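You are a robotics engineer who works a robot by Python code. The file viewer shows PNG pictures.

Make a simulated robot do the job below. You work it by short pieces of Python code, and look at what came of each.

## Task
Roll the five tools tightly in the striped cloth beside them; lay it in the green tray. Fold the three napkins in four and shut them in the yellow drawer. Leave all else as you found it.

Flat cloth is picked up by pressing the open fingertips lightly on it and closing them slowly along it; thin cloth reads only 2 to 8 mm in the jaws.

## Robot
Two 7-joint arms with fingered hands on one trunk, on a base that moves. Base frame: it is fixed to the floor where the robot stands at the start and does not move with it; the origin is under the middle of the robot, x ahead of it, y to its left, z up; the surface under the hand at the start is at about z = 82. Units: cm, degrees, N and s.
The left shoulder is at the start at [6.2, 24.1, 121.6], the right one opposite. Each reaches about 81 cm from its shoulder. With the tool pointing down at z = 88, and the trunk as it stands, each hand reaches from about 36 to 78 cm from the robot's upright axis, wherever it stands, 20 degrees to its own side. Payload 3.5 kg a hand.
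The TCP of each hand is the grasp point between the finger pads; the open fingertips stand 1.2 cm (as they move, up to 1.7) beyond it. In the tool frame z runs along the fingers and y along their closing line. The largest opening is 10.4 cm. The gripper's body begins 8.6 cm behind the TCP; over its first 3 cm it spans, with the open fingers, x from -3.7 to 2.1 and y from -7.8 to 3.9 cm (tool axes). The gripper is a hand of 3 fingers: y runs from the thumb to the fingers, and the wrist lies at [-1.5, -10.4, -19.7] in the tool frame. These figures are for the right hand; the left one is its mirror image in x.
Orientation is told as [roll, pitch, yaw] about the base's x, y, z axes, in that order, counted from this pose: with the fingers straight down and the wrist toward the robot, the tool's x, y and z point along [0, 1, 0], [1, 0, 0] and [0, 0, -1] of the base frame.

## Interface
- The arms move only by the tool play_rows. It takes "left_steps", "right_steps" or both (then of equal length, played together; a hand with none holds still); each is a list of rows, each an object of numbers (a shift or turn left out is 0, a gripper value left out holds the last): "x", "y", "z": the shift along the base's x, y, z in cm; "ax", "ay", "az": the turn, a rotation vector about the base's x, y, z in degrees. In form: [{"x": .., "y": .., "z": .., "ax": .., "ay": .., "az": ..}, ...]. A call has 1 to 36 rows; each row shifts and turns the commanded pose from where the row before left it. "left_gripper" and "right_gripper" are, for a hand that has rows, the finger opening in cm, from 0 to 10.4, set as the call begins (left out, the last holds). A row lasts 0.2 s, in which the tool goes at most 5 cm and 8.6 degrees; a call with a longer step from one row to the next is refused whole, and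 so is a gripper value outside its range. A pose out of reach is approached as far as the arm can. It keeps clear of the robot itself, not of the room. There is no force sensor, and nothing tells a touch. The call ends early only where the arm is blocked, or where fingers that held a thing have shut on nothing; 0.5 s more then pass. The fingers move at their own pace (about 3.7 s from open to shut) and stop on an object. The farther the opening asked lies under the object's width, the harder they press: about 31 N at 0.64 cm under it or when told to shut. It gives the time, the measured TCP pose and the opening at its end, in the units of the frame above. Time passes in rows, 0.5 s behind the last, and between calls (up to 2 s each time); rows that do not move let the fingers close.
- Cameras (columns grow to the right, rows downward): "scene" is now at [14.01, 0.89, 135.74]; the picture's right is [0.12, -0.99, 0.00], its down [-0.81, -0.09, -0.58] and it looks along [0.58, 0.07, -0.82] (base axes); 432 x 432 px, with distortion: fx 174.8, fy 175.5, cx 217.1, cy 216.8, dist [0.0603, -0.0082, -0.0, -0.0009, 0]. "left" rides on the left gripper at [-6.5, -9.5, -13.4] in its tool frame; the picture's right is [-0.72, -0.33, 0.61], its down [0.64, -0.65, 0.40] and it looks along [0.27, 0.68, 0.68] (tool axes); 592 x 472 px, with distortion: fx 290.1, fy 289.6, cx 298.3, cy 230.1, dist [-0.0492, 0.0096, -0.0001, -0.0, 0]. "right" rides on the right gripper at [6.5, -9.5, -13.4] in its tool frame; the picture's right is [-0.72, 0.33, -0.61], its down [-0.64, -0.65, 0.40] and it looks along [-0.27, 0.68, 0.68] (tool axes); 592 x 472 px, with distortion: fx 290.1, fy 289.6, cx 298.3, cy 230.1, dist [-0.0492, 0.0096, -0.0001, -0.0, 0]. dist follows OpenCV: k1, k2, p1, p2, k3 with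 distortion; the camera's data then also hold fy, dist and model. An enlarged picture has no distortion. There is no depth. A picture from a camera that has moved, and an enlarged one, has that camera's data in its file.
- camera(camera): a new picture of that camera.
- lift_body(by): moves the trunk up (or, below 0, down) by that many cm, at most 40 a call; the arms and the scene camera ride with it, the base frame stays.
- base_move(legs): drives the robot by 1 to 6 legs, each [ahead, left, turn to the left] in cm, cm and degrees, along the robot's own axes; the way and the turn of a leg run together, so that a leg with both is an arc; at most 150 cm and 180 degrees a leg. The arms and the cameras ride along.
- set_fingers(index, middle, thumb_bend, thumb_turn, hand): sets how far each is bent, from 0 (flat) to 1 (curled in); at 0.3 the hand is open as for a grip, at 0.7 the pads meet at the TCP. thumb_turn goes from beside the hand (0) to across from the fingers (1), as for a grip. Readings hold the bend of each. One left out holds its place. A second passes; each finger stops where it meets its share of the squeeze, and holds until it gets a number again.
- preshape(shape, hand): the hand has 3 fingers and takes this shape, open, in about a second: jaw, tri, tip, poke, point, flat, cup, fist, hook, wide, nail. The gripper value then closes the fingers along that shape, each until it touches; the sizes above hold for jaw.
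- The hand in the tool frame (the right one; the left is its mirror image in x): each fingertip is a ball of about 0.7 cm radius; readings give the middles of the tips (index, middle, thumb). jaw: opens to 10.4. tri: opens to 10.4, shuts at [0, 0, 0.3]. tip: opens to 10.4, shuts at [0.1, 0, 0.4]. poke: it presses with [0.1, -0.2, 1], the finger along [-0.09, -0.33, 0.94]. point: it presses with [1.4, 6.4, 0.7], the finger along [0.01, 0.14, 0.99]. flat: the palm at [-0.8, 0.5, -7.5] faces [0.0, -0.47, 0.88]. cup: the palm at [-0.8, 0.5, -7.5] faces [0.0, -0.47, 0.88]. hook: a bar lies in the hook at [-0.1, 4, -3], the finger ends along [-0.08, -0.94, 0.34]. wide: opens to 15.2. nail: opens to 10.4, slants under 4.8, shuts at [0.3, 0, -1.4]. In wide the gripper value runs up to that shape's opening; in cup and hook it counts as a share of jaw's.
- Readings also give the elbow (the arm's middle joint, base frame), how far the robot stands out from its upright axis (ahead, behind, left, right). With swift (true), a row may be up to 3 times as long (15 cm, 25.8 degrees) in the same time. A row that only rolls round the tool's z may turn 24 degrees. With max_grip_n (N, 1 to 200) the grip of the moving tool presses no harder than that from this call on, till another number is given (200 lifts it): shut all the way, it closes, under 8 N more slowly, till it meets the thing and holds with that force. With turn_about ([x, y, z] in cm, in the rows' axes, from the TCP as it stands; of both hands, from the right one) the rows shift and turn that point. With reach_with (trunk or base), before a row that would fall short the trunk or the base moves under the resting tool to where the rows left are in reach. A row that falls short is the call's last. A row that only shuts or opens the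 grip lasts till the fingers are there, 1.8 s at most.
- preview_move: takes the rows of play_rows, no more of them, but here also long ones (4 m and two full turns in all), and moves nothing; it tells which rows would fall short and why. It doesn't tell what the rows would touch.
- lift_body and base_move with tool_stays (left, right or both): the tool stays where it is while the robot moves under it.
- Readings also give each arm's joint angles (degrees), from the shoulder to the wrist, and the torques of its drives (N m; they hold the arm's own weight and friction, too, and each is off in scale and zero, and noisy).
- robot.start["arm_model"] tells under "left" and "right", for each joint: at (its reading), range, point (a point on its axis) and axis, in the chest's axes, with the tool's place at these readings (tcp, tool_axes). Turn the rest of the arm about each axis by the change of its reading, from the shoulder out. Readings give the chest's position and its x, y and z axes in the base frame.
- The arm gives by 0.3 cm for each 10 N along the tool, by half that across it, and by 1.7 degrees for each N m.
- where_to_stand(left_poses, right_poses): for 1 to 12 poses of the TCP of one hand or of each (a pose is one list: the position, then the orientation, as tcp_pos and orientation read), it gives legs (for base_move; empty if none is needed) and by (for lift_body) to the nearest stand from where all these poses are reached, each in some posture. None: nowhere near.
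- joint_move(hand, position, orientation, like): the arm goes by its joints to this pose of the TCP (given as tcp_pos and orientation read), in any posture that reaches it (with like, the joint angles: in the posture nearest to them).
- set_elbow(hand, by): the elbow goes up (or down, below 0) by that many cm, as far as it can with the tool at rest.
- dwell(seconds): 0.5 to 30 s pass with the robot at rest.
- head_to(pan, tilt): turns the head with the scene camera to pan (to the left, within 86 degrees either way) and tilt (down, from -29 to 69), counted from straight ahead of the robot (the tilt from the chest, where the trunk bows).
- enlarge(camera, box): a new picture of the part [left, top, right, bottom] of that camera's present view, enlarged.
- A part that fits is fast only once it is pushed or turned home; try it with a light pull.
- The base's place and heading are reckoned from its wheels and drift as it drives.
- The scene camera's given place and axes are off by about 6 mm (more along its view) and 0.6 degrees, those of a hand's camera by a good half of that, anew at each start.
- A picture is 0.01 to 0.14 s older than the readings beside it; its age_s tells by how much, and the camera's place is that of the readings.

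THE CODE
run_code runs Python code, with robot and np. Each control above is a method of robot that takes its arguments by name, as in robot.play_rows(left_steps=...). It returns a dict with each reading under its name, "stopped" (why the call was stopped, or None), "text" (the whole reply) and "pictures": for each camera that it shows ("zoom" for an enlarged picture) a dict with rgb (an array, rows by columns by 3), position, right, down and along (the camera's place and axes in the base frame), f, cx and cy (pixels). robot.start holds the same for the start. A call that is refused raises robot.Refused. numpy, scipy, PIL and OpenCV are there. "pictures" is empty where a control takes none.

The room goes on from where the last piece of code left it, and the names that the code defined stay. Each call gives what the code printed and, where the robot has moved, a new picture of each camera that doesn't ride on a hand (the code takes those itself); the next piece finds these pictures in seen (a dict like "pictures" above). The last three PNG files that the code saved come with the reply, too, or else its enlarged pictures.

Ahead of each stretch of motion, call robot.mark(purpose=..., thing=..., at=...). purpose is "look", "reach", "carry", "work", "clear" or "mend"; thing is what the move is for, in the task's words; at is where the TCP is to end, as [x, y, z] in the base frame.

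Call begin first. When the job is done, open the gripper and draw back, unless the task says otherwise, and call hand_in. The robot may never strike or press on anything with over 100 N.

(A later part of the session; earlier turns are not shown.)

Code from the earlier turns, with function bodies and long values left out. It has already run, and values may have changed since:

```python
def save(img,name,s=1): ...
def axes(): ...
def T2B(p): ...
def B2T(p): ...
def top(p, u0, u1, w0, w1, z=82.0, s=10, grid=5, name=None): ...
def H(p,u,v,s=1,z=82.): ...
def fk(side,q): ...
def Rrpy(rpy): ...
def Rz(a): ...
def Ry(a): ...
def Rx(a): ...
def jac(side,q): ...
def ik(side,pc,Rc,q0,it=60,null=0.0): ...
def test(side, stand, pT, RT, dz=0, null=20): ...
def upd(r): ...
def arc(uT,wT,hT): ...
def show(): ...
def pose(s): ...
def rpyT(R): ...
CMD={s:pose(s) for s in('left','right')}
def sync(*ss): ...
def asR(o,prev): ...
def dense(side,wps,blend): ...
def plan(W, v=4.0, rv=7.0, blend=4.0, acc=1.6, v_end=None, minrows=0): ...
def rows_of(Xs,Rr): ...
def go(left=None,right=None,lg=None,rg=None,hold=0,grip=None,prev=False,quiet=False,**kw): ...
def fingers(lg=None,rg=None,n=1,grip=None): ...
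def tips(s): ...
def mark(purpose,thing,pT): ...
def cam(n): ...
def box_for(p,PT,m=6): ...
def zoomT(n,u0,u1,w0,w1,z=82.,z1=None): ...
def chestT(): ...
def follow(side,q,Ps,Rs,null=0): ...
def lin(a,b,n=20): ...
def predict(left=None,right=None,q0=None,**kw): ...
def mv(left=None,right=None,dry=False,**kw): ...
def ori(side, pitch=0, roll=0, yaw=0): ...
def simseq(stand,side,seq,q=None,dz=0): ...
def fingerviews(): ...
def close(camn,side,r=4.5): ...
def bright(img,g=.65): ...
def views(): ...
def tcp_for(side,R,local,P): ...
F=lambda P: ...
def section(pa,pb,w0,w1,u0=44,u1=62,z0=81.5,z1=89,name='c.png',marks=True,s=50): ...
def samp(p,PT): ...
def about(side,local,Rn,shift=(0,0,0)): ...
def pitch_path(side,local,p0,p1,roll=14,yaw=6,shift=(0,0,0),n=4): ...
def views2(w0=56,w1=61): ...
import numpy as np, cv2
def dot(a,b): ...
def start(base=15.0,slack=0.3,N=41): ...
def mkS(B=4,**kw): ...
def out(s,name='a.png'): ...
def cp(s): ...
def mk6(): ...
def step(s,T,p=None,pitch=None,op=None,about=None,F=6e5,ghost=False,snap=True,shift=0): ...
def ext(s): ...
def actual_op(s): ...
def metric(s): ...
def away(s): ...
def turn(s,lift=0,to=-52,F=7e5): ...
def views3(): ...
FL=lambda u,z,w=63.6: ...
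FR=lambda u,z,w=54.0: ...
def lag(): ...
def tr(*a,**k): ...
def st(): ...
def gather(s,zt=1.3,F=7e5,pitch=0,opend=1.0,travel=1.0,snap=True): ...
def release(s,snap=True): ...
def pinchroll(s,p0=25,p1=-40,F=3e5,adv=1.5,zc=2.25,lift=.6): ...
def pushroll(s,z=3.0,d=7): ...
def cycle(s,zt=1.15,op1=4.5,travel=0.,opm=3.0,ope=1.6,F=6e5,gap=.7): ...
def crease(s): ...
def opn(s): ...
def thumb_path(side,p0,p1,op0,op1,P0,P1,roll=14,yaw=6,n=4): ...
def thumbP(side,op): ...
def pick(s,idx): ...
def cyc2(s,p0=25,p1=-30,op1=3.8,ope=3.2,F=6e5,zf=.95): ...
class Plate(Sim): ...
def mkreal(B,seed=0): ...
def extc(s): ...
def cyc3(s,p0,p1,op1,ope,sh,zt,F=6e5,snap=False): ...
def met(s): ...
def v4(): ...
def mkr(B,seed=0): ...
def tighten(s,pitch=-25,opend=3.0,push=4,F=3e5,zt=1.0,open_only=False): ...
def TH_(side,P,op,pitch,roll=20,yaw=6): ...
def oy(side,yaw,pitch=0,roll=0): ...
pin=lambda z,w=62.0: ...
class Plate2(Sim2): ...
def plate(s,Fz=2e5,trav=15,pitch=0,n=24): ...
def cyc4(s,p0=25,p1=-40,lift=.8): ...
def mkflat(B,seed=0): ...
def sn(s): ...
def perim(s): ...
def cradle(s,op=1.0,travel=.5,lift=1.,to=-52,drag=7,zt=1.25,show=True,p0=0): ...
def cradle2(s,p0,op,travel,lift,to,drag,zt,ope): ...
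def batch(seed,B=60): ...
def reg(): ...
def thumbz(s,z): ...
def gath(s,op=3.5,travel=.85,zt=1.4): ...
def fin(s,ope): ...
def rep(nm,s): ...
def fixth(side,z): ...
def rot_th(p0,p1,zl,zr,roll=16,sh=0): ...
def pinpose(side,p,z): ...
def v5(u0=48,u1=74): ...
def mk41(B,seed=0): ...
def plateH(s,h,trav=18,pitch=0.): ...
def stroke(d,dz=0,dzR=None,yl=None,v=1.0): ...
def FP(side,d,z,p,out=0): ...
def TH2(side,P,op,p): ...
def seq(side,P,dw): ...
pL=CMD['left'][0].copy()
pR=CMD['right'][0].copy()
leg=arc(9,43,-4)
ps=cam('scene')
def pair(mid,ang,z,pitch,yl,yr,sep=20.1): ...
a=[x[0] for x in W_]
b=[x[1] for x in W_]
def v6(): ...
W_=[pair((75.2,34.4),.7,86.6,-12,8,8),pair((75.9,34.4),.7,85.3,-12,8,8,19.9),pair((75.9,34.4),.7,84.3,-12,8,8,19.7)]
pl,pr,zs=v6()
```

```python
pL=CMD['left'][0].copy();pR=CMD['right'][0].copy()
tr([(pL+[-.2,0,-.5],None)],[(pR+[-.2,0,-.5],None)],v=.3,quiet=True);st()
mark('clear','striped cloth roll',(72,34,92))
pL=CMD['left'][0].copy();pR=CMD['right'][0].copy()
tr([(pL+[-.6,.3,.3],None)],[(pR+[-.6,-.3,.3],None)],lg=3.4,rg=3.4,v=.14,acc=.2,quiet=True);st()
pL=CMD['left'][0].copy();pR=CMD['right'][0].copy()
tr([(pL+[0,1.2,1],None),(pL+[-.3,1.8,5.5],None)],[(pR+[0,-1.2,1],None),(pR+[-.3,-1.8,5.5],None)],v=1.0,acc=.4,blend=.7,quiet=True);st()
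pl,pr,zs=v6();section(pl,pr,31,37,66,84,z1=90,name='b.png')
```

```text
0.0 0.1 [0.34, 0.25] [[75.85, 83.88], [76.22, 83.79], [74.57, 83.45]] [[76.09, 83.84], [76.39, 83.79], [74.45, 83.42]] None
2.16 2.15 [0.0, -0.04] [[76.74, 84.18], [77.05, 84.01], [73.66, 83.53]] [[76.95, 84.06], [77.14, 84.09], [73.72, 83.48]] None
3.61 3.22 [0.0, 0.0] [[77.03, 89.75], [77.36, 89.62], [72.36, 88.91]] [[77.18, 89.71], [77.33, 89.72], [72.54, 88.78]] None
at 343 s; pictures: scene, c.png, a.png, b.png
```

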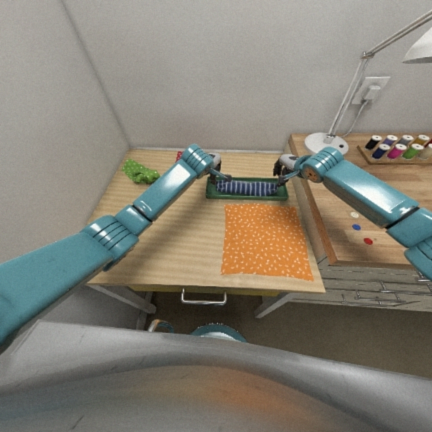

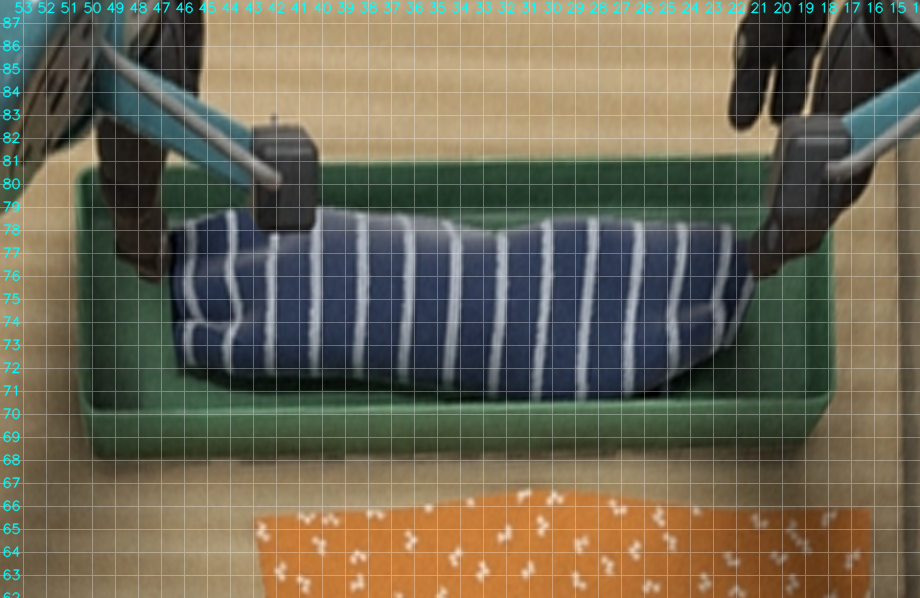

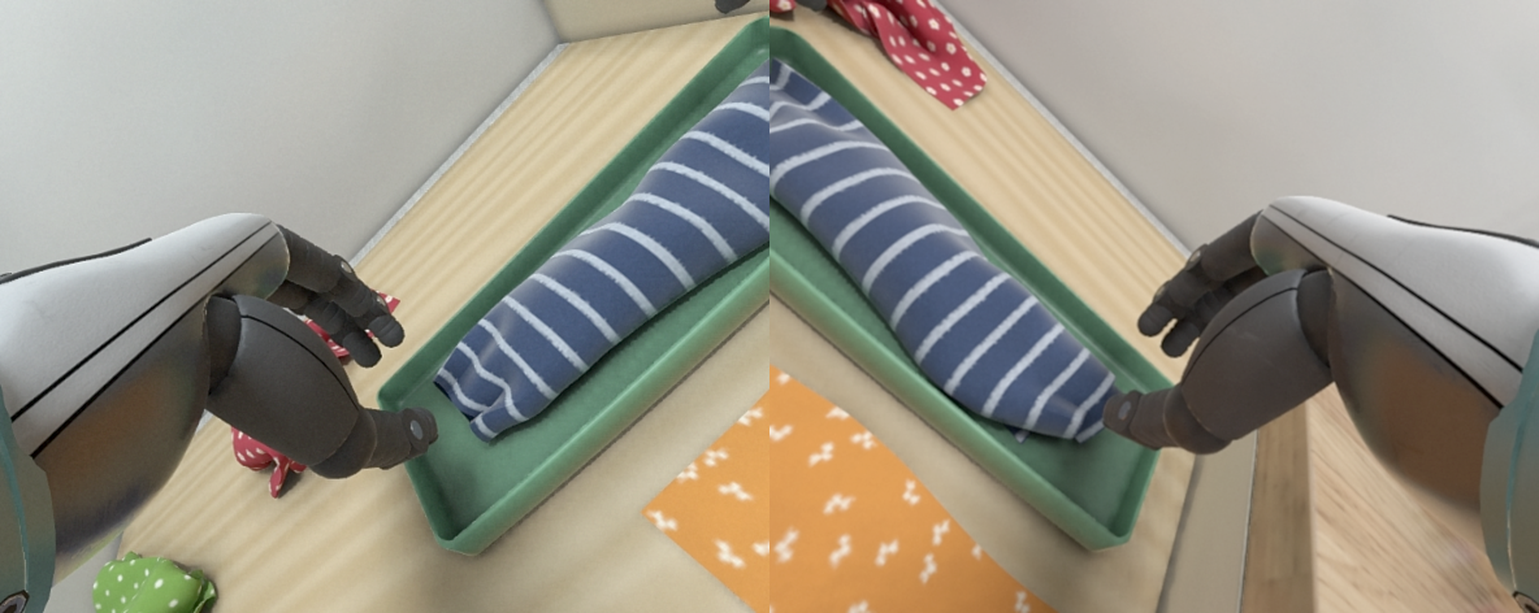

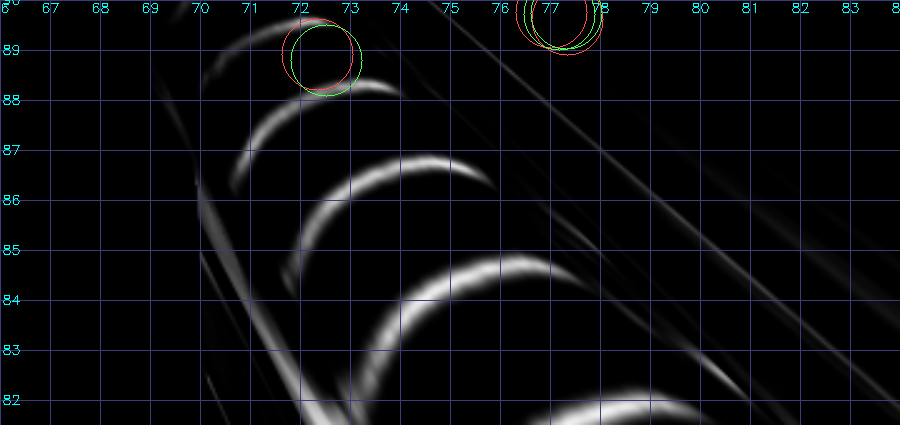

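```python
zs=zoomT('scene',36,71,10,48,z1=83);im=top(zs,34,72,10,48,z=82.2,s=24,grid=2,name='a.png')
def mask_pts(p,u0,u1,w0,w1,fn,z=82.2,s=20):
    U,W=np.meshgrid(np.arange(u1,u0,-1/s),np.arange(w1,w0,-1/s),indexing='ij')
    P=np.stack([U,W,U*0+z],-1); ch=[]
    for k in range(3):
        q=dict(p);q['rgb']=np.repeat(p['rgb'][:,:,k:k+1],3,2);ch.append(samp(q,P))
    I=np.stack(ch,-1); return U,W,I,fn(I)
def outline(p,box,fn,z=82.2):
    U,W,I,m=mask_pts(p,*box,fn,z); m=cv2.morphologyEx(m.astype(np.uint8),cv2.MORPH_CLOSE,np.ones((15,15),np.uint8))
    cs=max(cv2.findContours(m,cv2.RETR_EXTERNAL,cv2.CHAIN_APPROX_NONE)[0],key=cv2.contourArea)[:,0]
    return np.c_[U[cs[:,1],cs[:,0]],W[cs[:,1],cs[:,0]]]
isor=lambda I:(I[...,0]>1.9*I[...,2])&(I[...,0]>1.3*I[...,1])
o=outline(zs,(34,69,12.5,47),isor)
for d in((1,1),(1,-1),(-1,-1),(-1,1)): print(o[np.argmax(o@np.array(d))].round(1))
for w in(18,20,24,29,34,38,40): k=o[np.abs(o[:,1]-w)<.1,0];print(w,k.min().round(1),k.max().round(1),((k.min()+k.max())/2).round(2))
for u in(44,53,62): k=o[np.abs(o[:,0]-u)<.1,1];print('u',u,k.min().round(1),k.max().round(1))
```

```text
[66.9 42.8]
[67.4 15.3]
[39.6 15.6]
[39.5 43. ]
18 39.7 67.5 53.6
20 40.0 67.4 53.7
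24 40.3 67.7 53.95
29 40.2 68.3 54.2
34 40.4 67.9 54.13
38 40.2 67.3 53.73
40 39.9 67.2 53.53
u 44 15.6 42.7
u 53 14.7 42.2
u 62 15.2 42.4
at 343 s; pictures: a.png
```

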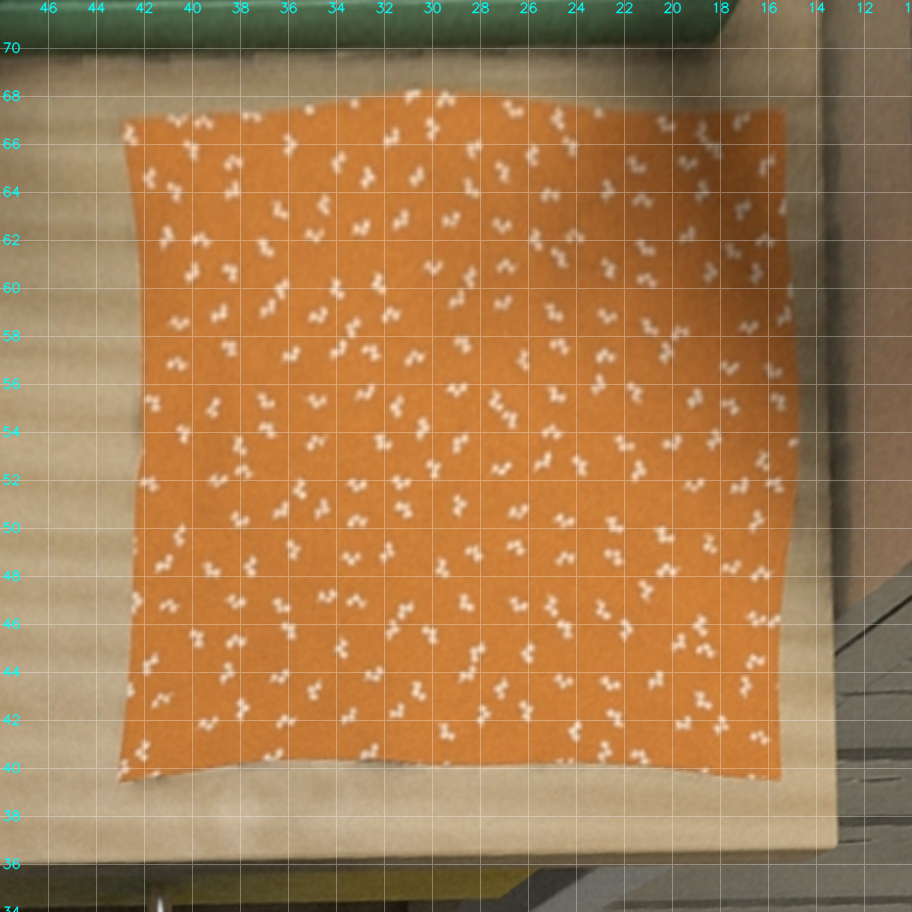

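```python
oL=ori('left',1.5,1,6);oR=ori('right',1.5,1,6)
pL=CMD['left'][0].copy();pR=CMD['right'][0].copy()
a=[(pL+[-5,-1.5,1.5],None),((53.7,37.8,88),oL)];b=[(pR+[-5,-.5,1.5],None),((53.7,19.3,88),oR)]
mv(a,b,dry=True)
mark('reach','orange napkin',(53.7,28.5,83))
tr(a,b,lg=4.1,rg=4.1,grip=12,v=2.6,acc=.7,blend=3)
pl=cam('left');pr=cam('right');zs=zoomT('scene',36,71,10,48,z1=83)
save(np.hstack([top(p,34,72,10,48,z=82.2,s=13,grid=2) for p in(pl,pr,zs)]),'a.png')
for p in (pl,pr):
    o=outline(p,(34,69.3,12.5,47),isor)
    print([(w,o[np.abs(o[:,1]-w)<.1,0].min().round(1),o[np.abs(o[:,1]-w)<.1,0].max().round(1)) for w in(20,24,29,34,38) if (np.abs(o[:,1]-w)<.1).any()])
```

```text
left q [ 35.  -1. -51. 104.  -4. -98.  49.] elb end [32. 63. 96.] max w 67.7 min z 95.9 err 0.0
right q [ 50.  55. -63. 122.  34. -69.  56.] elb end [ 27.  -5. 108.] max w 4.5 min z 107.5 err 0.0
8 rows: every row is in reach
left fingertips at the last pose, as now bent (base frame): [[67.1, -1.6, 87.6], [68.2, -0.3, 87.5], [63.8, 2.0, 87.9]]
right fingertips at the last pose, as now bent (base frame): [[57.5, -15.3, 87.5], [56.7, -16.8, 87.5], [53.0, -13.5, 87.8]]
t 345.9 stop None | base [ 8.7 43.1] -3.6 out [53.0, 24.0, 30.0, 54.0] chest [ 13.   42.6 121.8]
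  left [53.69 37.82 88.04] [-1.4  1.4 -6.1] w 4.1 [0.55, 0.54, 0.54, 1.0] elb [32. 63. 96.] q [ 35.  -1. -51. 105.  -4. -98.  48.]
  right [53.69 19.42 88.06] [1.3 1.4 6. ] w 3.98 [0.54, 0.54, 0.55, 1.0] elb [ 27.  -5. 108.] q [ 50.  55. -62. 122.  34. -70.  56.]
[(20, np.float64(51.0), np.float64(67.6)), (24, np.float64(47.9), np.float64(67.9)), (29, np.float64(44.0), np.float64(68.3)), (34, np.float64(41.0), np.float64(68.0)), (38, np.float64(43.0), np.float64(67.6))]
[(20, np.float64(42.6), np.float64(67.8)), (24, np.float64(40.7), np.float64(68.2)), (29, np.float64(44.3), np.float64(68.7)), (34, np.float64(48.2), np.float64(68.3)), (38, np.float64(51.2), np.float64(67.7))]
at 346 s; pictures: scene, a.png
```

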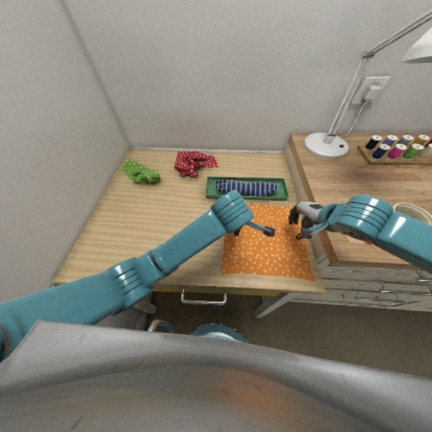

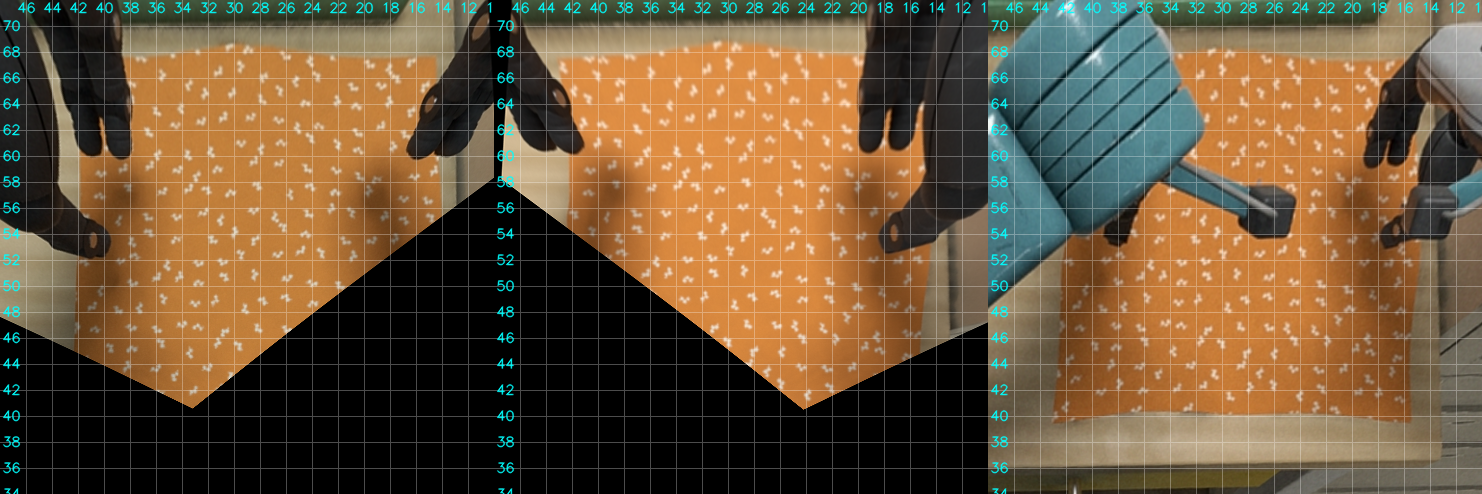

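```python
def offs(pa,pb,box,z=82.2):
    A=mask_pts(pa,*box,lambda I:0,z)[2][...,2].astype(np.float32);B_=mask_pts(pb,*box,lambda I:0,z)[2][...,2].astype(np.float32)
    m=24;r=cv2.matchTemplate(A,B_[m:-m,m:-m],cv2.TM_CCOEFF_NORMED);_,v,_,l=cv2.minMaxLoc(r);return round(-(l[1]-m)/20,2),round(-(l[0]-m)/20,2),round(v,2)
zs0=zs
print(offs(pl,zs,(44,53,28,36)),offs(pr,zs,(44,53,20,28)),offs(pr,zs,(57,65,19,27)),offs(pl,pr,(49,60,23,35)))
def flatpinch(uL,wL,uR,wR,z=82.92):
    a=[((uL,wL,z+1),None),((uL,wL,z),None)] if uL else None;b=[((uR,wR,z+1),None),((uR,wR,z),None)] if uR else None
    tr(a,b,v=1.4,acc=.45,quiet=True);st()
flatpinch(53.95,37.8,53.9,19.3)
```

```text
(-0.1, -0.4, 0.96) (0.2, -0.15, 0.97) (0.35, -0.2, 0.98) (-0.3, -0.35, 0.99)
4.18 4.0 [0.36, 0.29] [[56.59, 82.97], [56.75, 82.91], [51.18, 83.14]] [[56.65, 82.8], [56.74, 82.72], [51.17, 82.9]] None
at 348 s; pictures: scene
```

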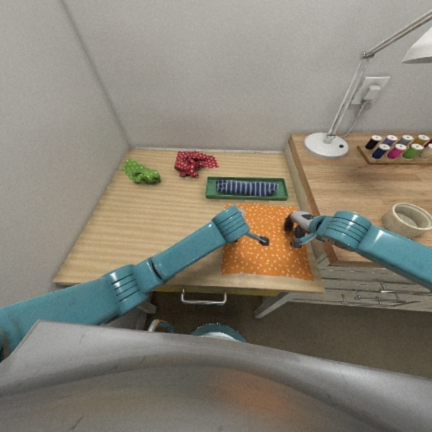

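```python
mark('work','orange napkin',(53,28.5,83))
fingers(lg=0,rg=0,n=11,grip=7);st()
def v7(box=(34,72,10,48),z=82.2,s=22):
    pl=cam('left');pr=cam('right');zs=zoomT('scene',*box,z1=86)
    top(zs,*box,z=z,s=s,grid=2,name='c.png');save(np.hstack([bright(pl['rgb'],.85),bright(pr['rgb'],.85)]),'a.png',1.3);return pl,pr,zs
pl,pr,zs=v7()
```

```text
0.0 0.0 [0.41, 0.36] [[54.22, 82.82], [54.35, 82.89], [53.15, 82.9]] [[54.27, 82.78], [54.35, 82.84], [53.01, 82.85]] None
at 352 s; pictures: scene, c.png, a.png
```

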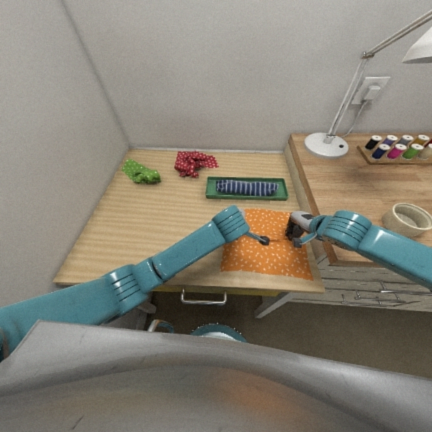

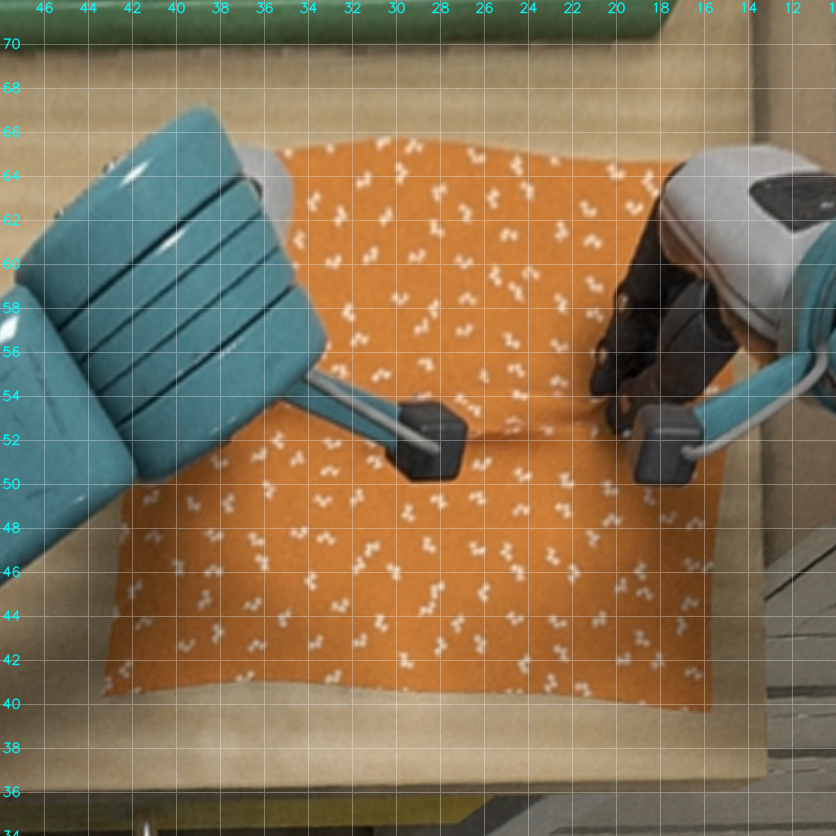

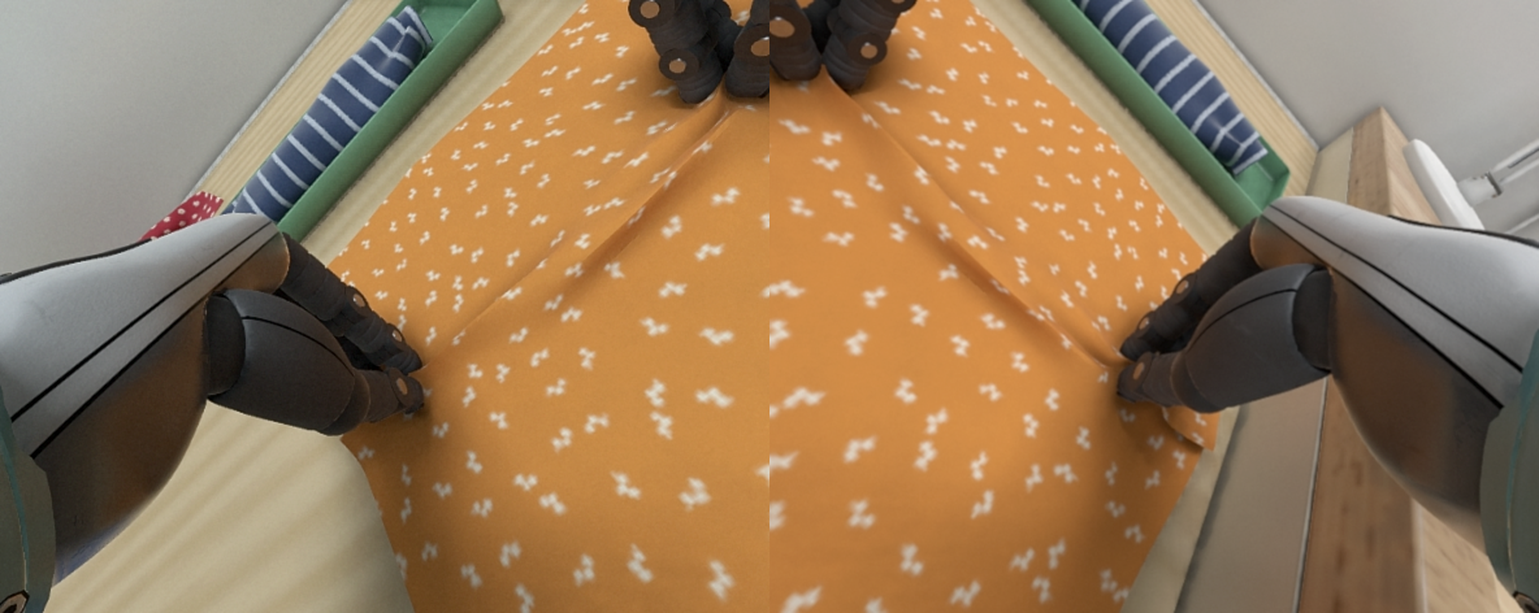

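```python
pL=CMD['left'][0].copy();pR=CMD['right'][0].copy()
tr([(pL+[0,0,1],None),(pL+[.2,.1,4],None)],[(pR+[0,0,1],None),(pR+[.2,-.1,4],None)],lg=0,rg=0,grip=12,v=1.0,acc=.35,quiet=True);st()
pl,pr,zs=v7()
```

```text
0.0 0.0 [0.09, 0.06] [[54.42, 86.43], [54.49, 86.66], [53.32, 86.58]] [[54.36, 86.57], [54.49, 86.54], [53.14, 86.55]] None
at 354 s; pictures: scene, c.png, a.png
```

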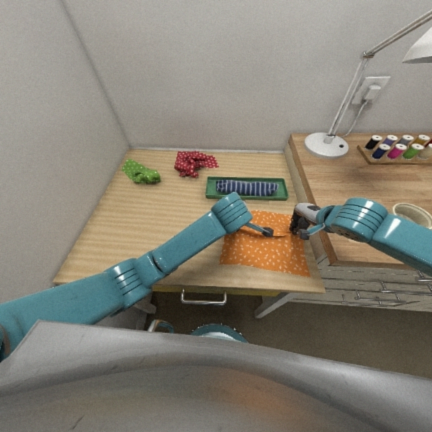

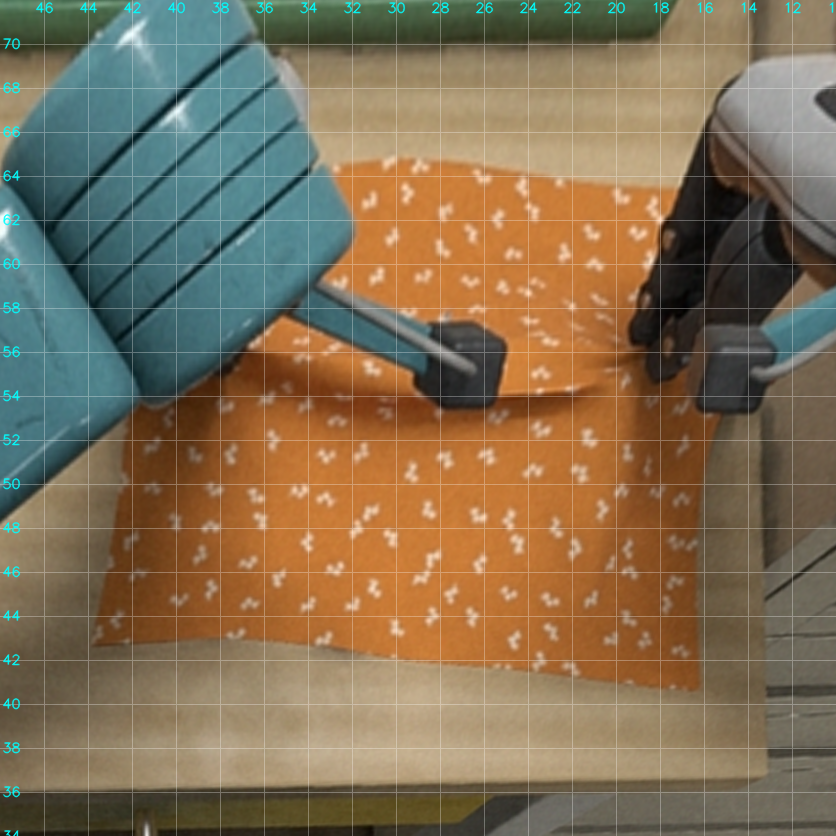

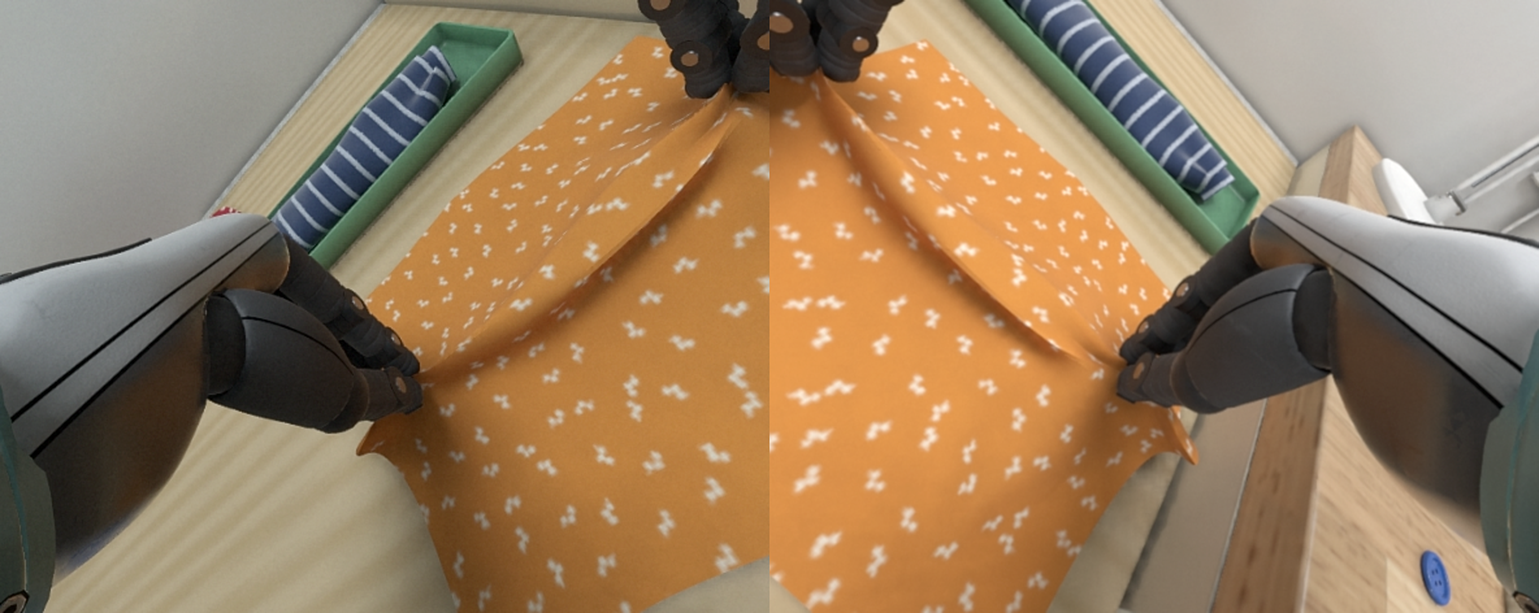

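```python
import inspect
show()
```

```text
t 353.9 stop None | base [ 8.7 43.1] -3.6 out [51.0, 24.0, 30.0, 54.0] chest [ 13.   42.6 121.8]
  left [54.11 37.8  87.01] [-1.5  1.4 -6.2] w 0.0 [0.68, 0.71, 0.7, 1.0] elb [32. 63. 96.] q [ 35.  -0. -51. 103.  -4. -96.  49.]
  right [54.05 19.36 86.98] [1.4 1.4 6. ] w 0.0 [0.68, 0.71, 0.7, 1.0] elb [ 27.  -5. 108.] q [ 49.  54. -63. 120.  33. -68.  56.]
at 354 s; pictures: none, as the robot has not moved
```

```python
pl,pr,zs=v7((34,76,8,50)); save(zs['rgb'],'b.png',1)
```

```text
at 354 s; pictures: c.png, a.png, b.png
```

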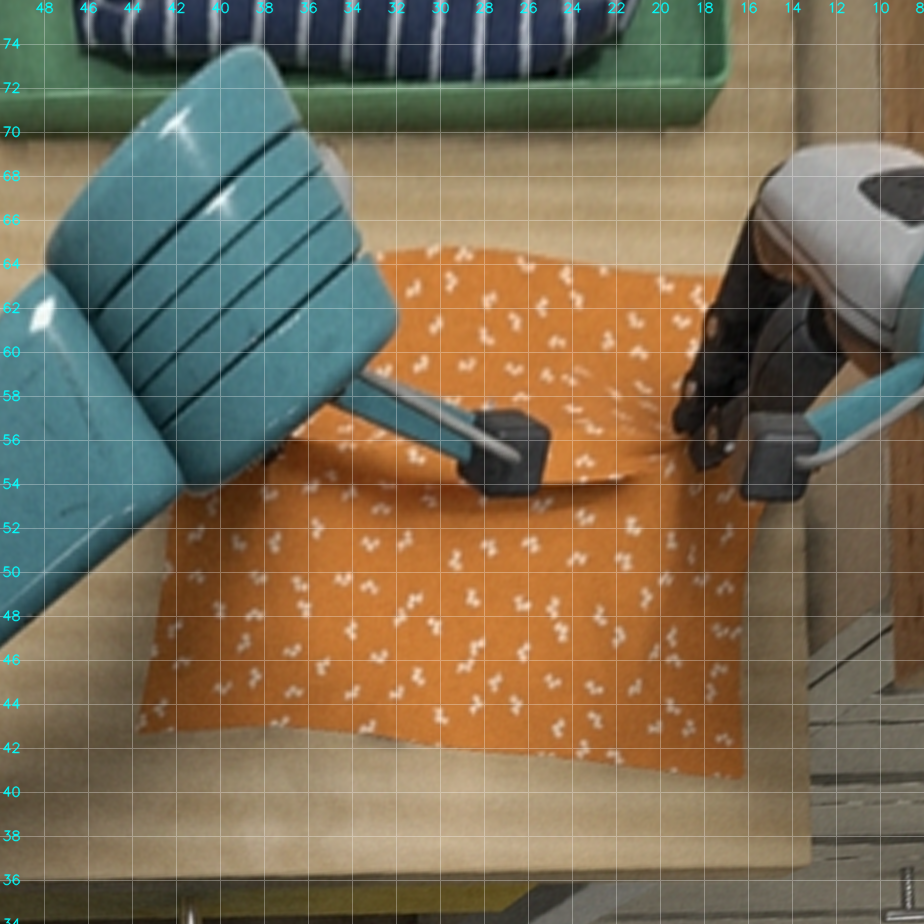

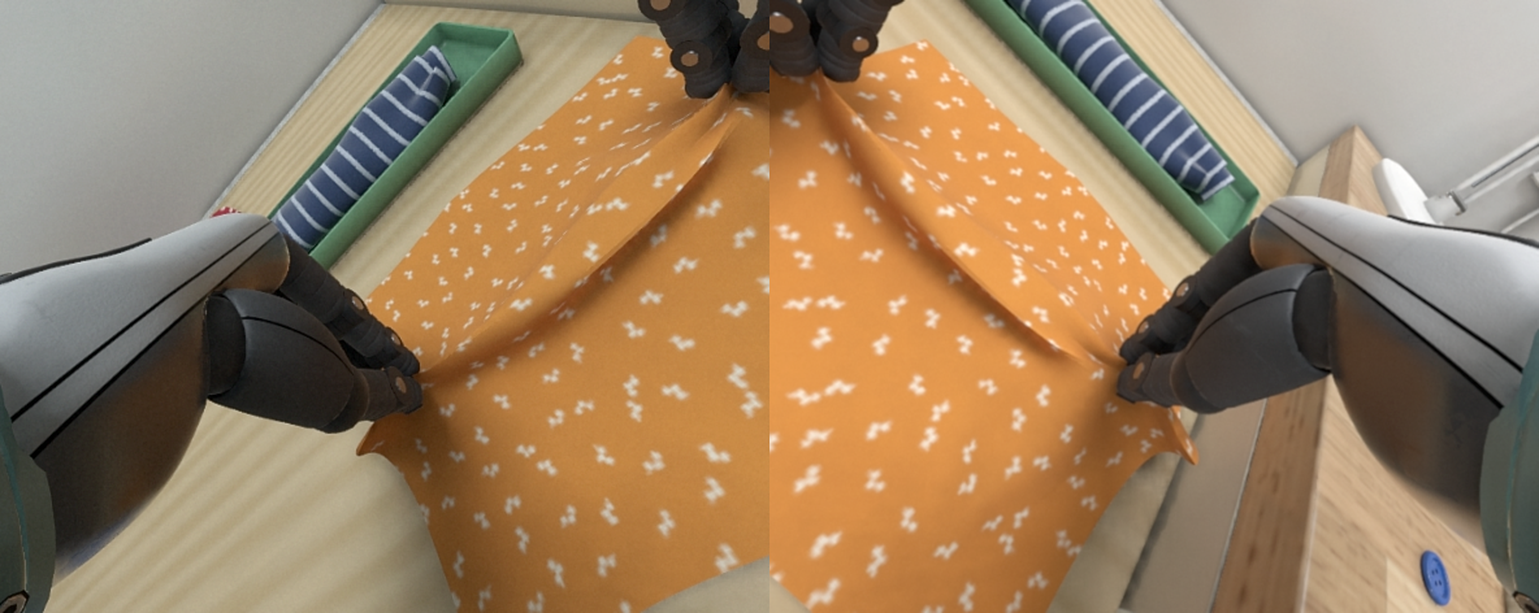

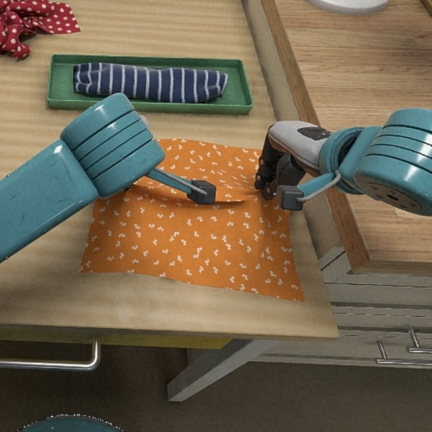

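```python
mark('work','orange napkin',(62,28.5,98.3))
mv([((54.6,37.95,91),None),((57,38.0,96.5),None),((62,38.0,98.3),None)],[((54.6,19.15,91),None),((57,19.1,96.5),None),((62,19.1,98.3),None)],v=1.4,acc=.4)
pl=cam('left');pr=cam('right');zs=zoomT('scene',45,72,10,48,z1=98)
save(np.hstack([bright(pl['rgb'],.85),bright(pr['rgb'],.85)]),'a.png',1.3);save(zs['rgb'],'b.png',2)
```

```text
t 357.1 stop None | base [ 8.7 43.1] -3.6 out [59.0, 24.0, 31.0, 52.0] chest [ 13.   42.7 121.8]
  left [61.98 37.9  98.38] [-1.4  1.4 -6.1] w 0.0 [0.68, 0.71, 0.7, 1.0] elb [ 43.  65. 108.] q [ 67.   5. -60.  93.  26. -98.  60.]
  right [61.98 19.37 98.33] [1.4 1.5 6. ] w 0.0 [0.68, 0.71, 0.7, 1.0] elb [ 33.  -3. 112.] q [ 67.  46. -57. 108.  50. -78.  44.]
at 357 s; pictures: scene, a.png, b.png
```

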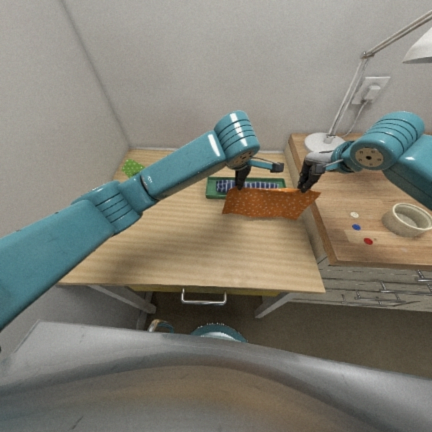

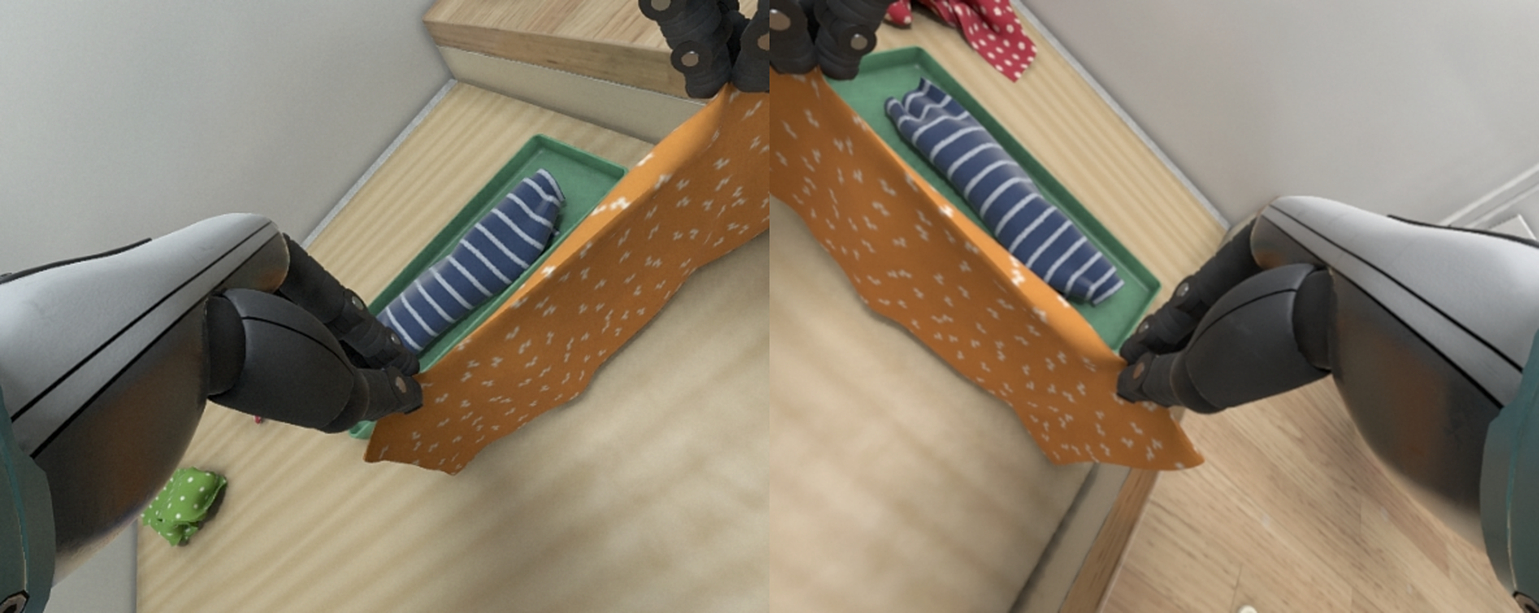

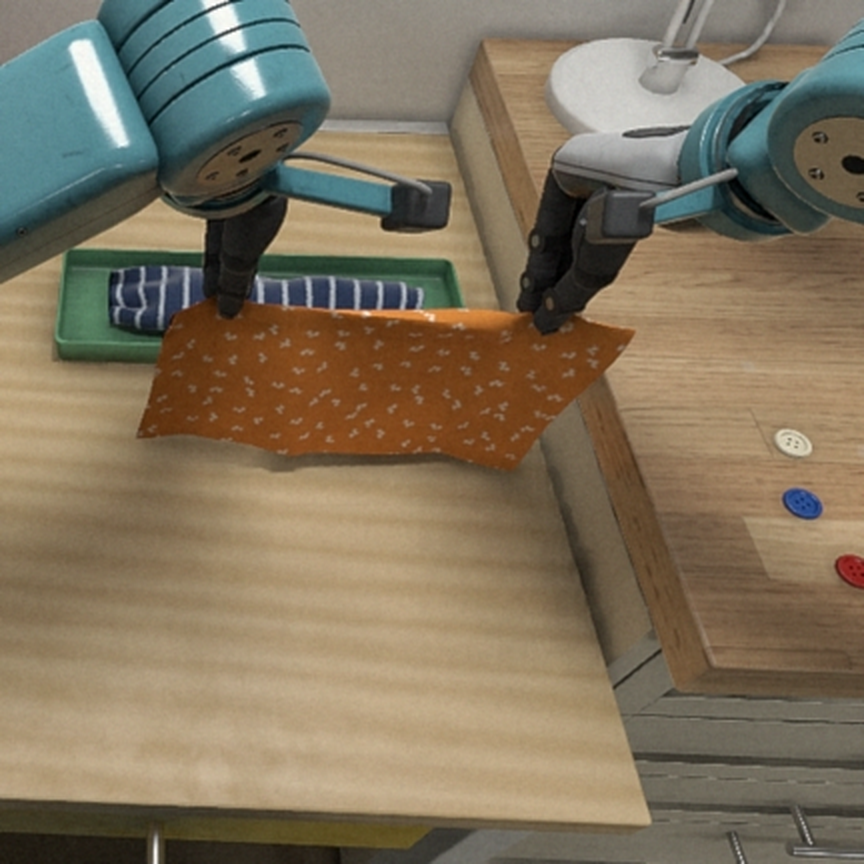

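```python
mark('work','orange napkin',(52.3,28.5,84))
path=[(64.6,97.9,1.5),(65.2,96.6,1.5),(64.9,94.8,0),(62.5,92.6,-4),(58,89.0,-10),(54.2,85.6,-15),(52.4,84.0,-16)]
mv([((u,38.0,z),ori('left',p,1,6)) for u,z,p in path],[((u,19.1,z),ori('right',p,1,6)) for u,z,p in path],v=1.3,acc=.4)
pl,pr,zs=v7((40,72,10,48))
```

```text
t 362.0 stop None | base [ 8.7 43.1] -3.6 out [48.0, 24.0, 33.0, 55.0] chest [ 13.   42.6 121.8]
  left [52.38 37.78 84.15] [  0.5 -16.1  -6.4] w 0.0 [0.68, 0.71, 0.7, 1.0] elb [36. 69. 98.] q [ 46.  12. -83. 107. -12. -91.  80.]
  right [52.36 19.27 84.07] [ -0.7 -16.    6. ] w 0.0 [0.68, 0.71, 0.7, 1.0] elb [ 21.  -6. 105.] q [ 31.  57. -62. 125.  -3. -57.  71.]
at 362 s; pictures: scene, c.png, a.png
```

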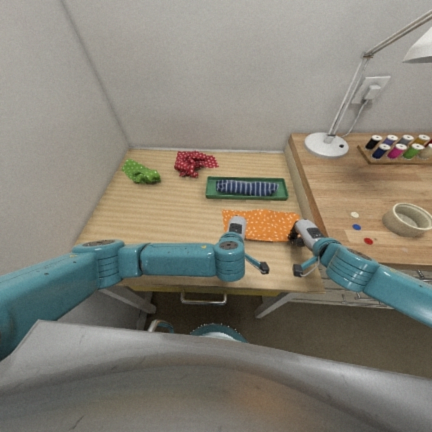

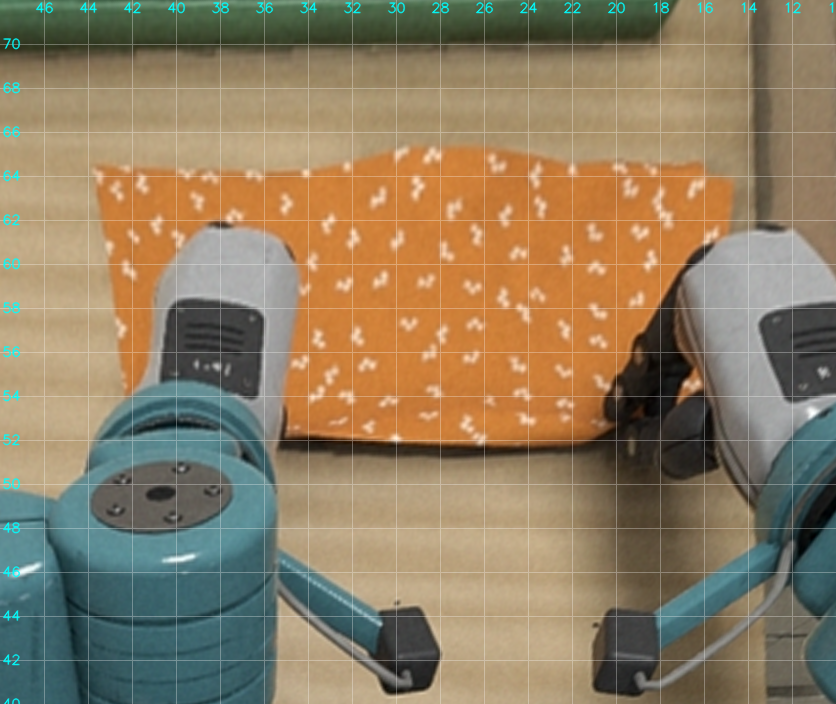

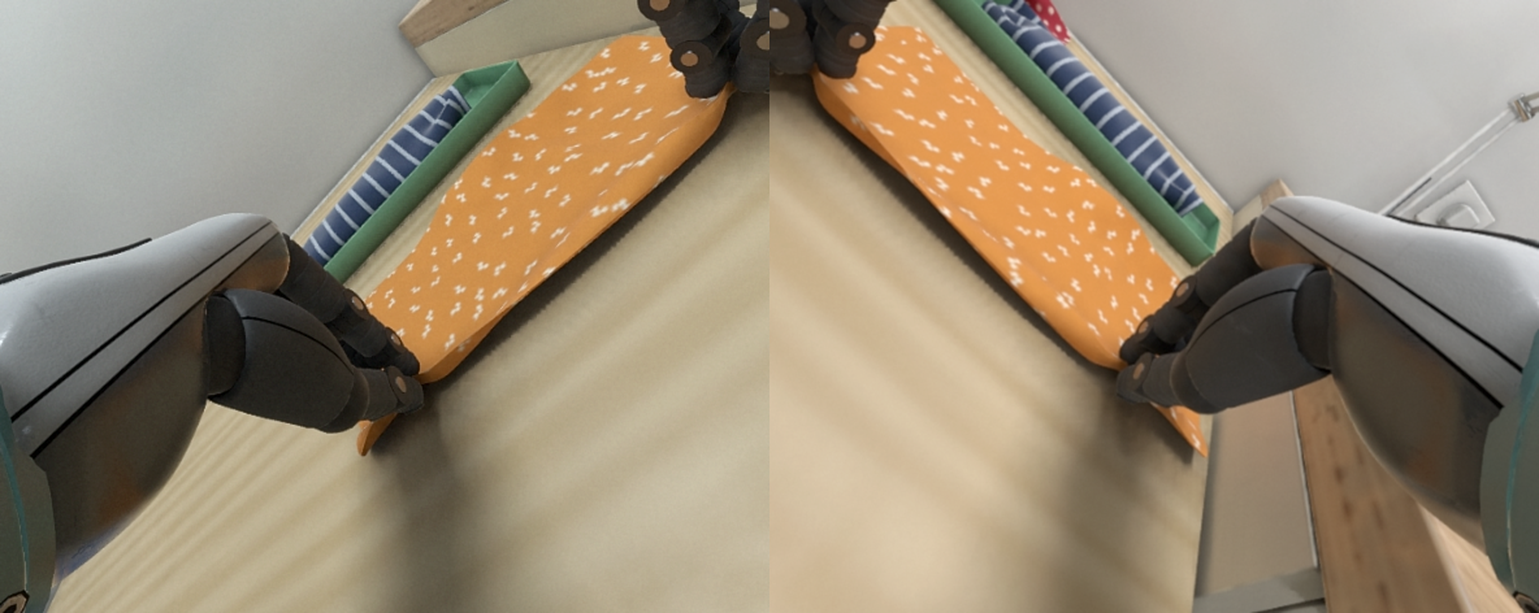

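```python
zr=zoomT('scene',80,102,42,70,z1=86);zg=zoomT('scene',74,96,66,92,z1=86)
save(np.hstack([cv2.resize(zr['rgb'],(800,800)),cv2.resize(zg['rgb'],(800,800))]),'a.png',1)
za=zoomT('scene',72,102,42,92,z1=86);top(za,70,104,40,94,z=82.3,s=18,grid=2,name='c.png')
print(zr['rgb'].shape)
```

```text
(432, 432, 3)
at 362 s; pictures: a.png, c.png
```

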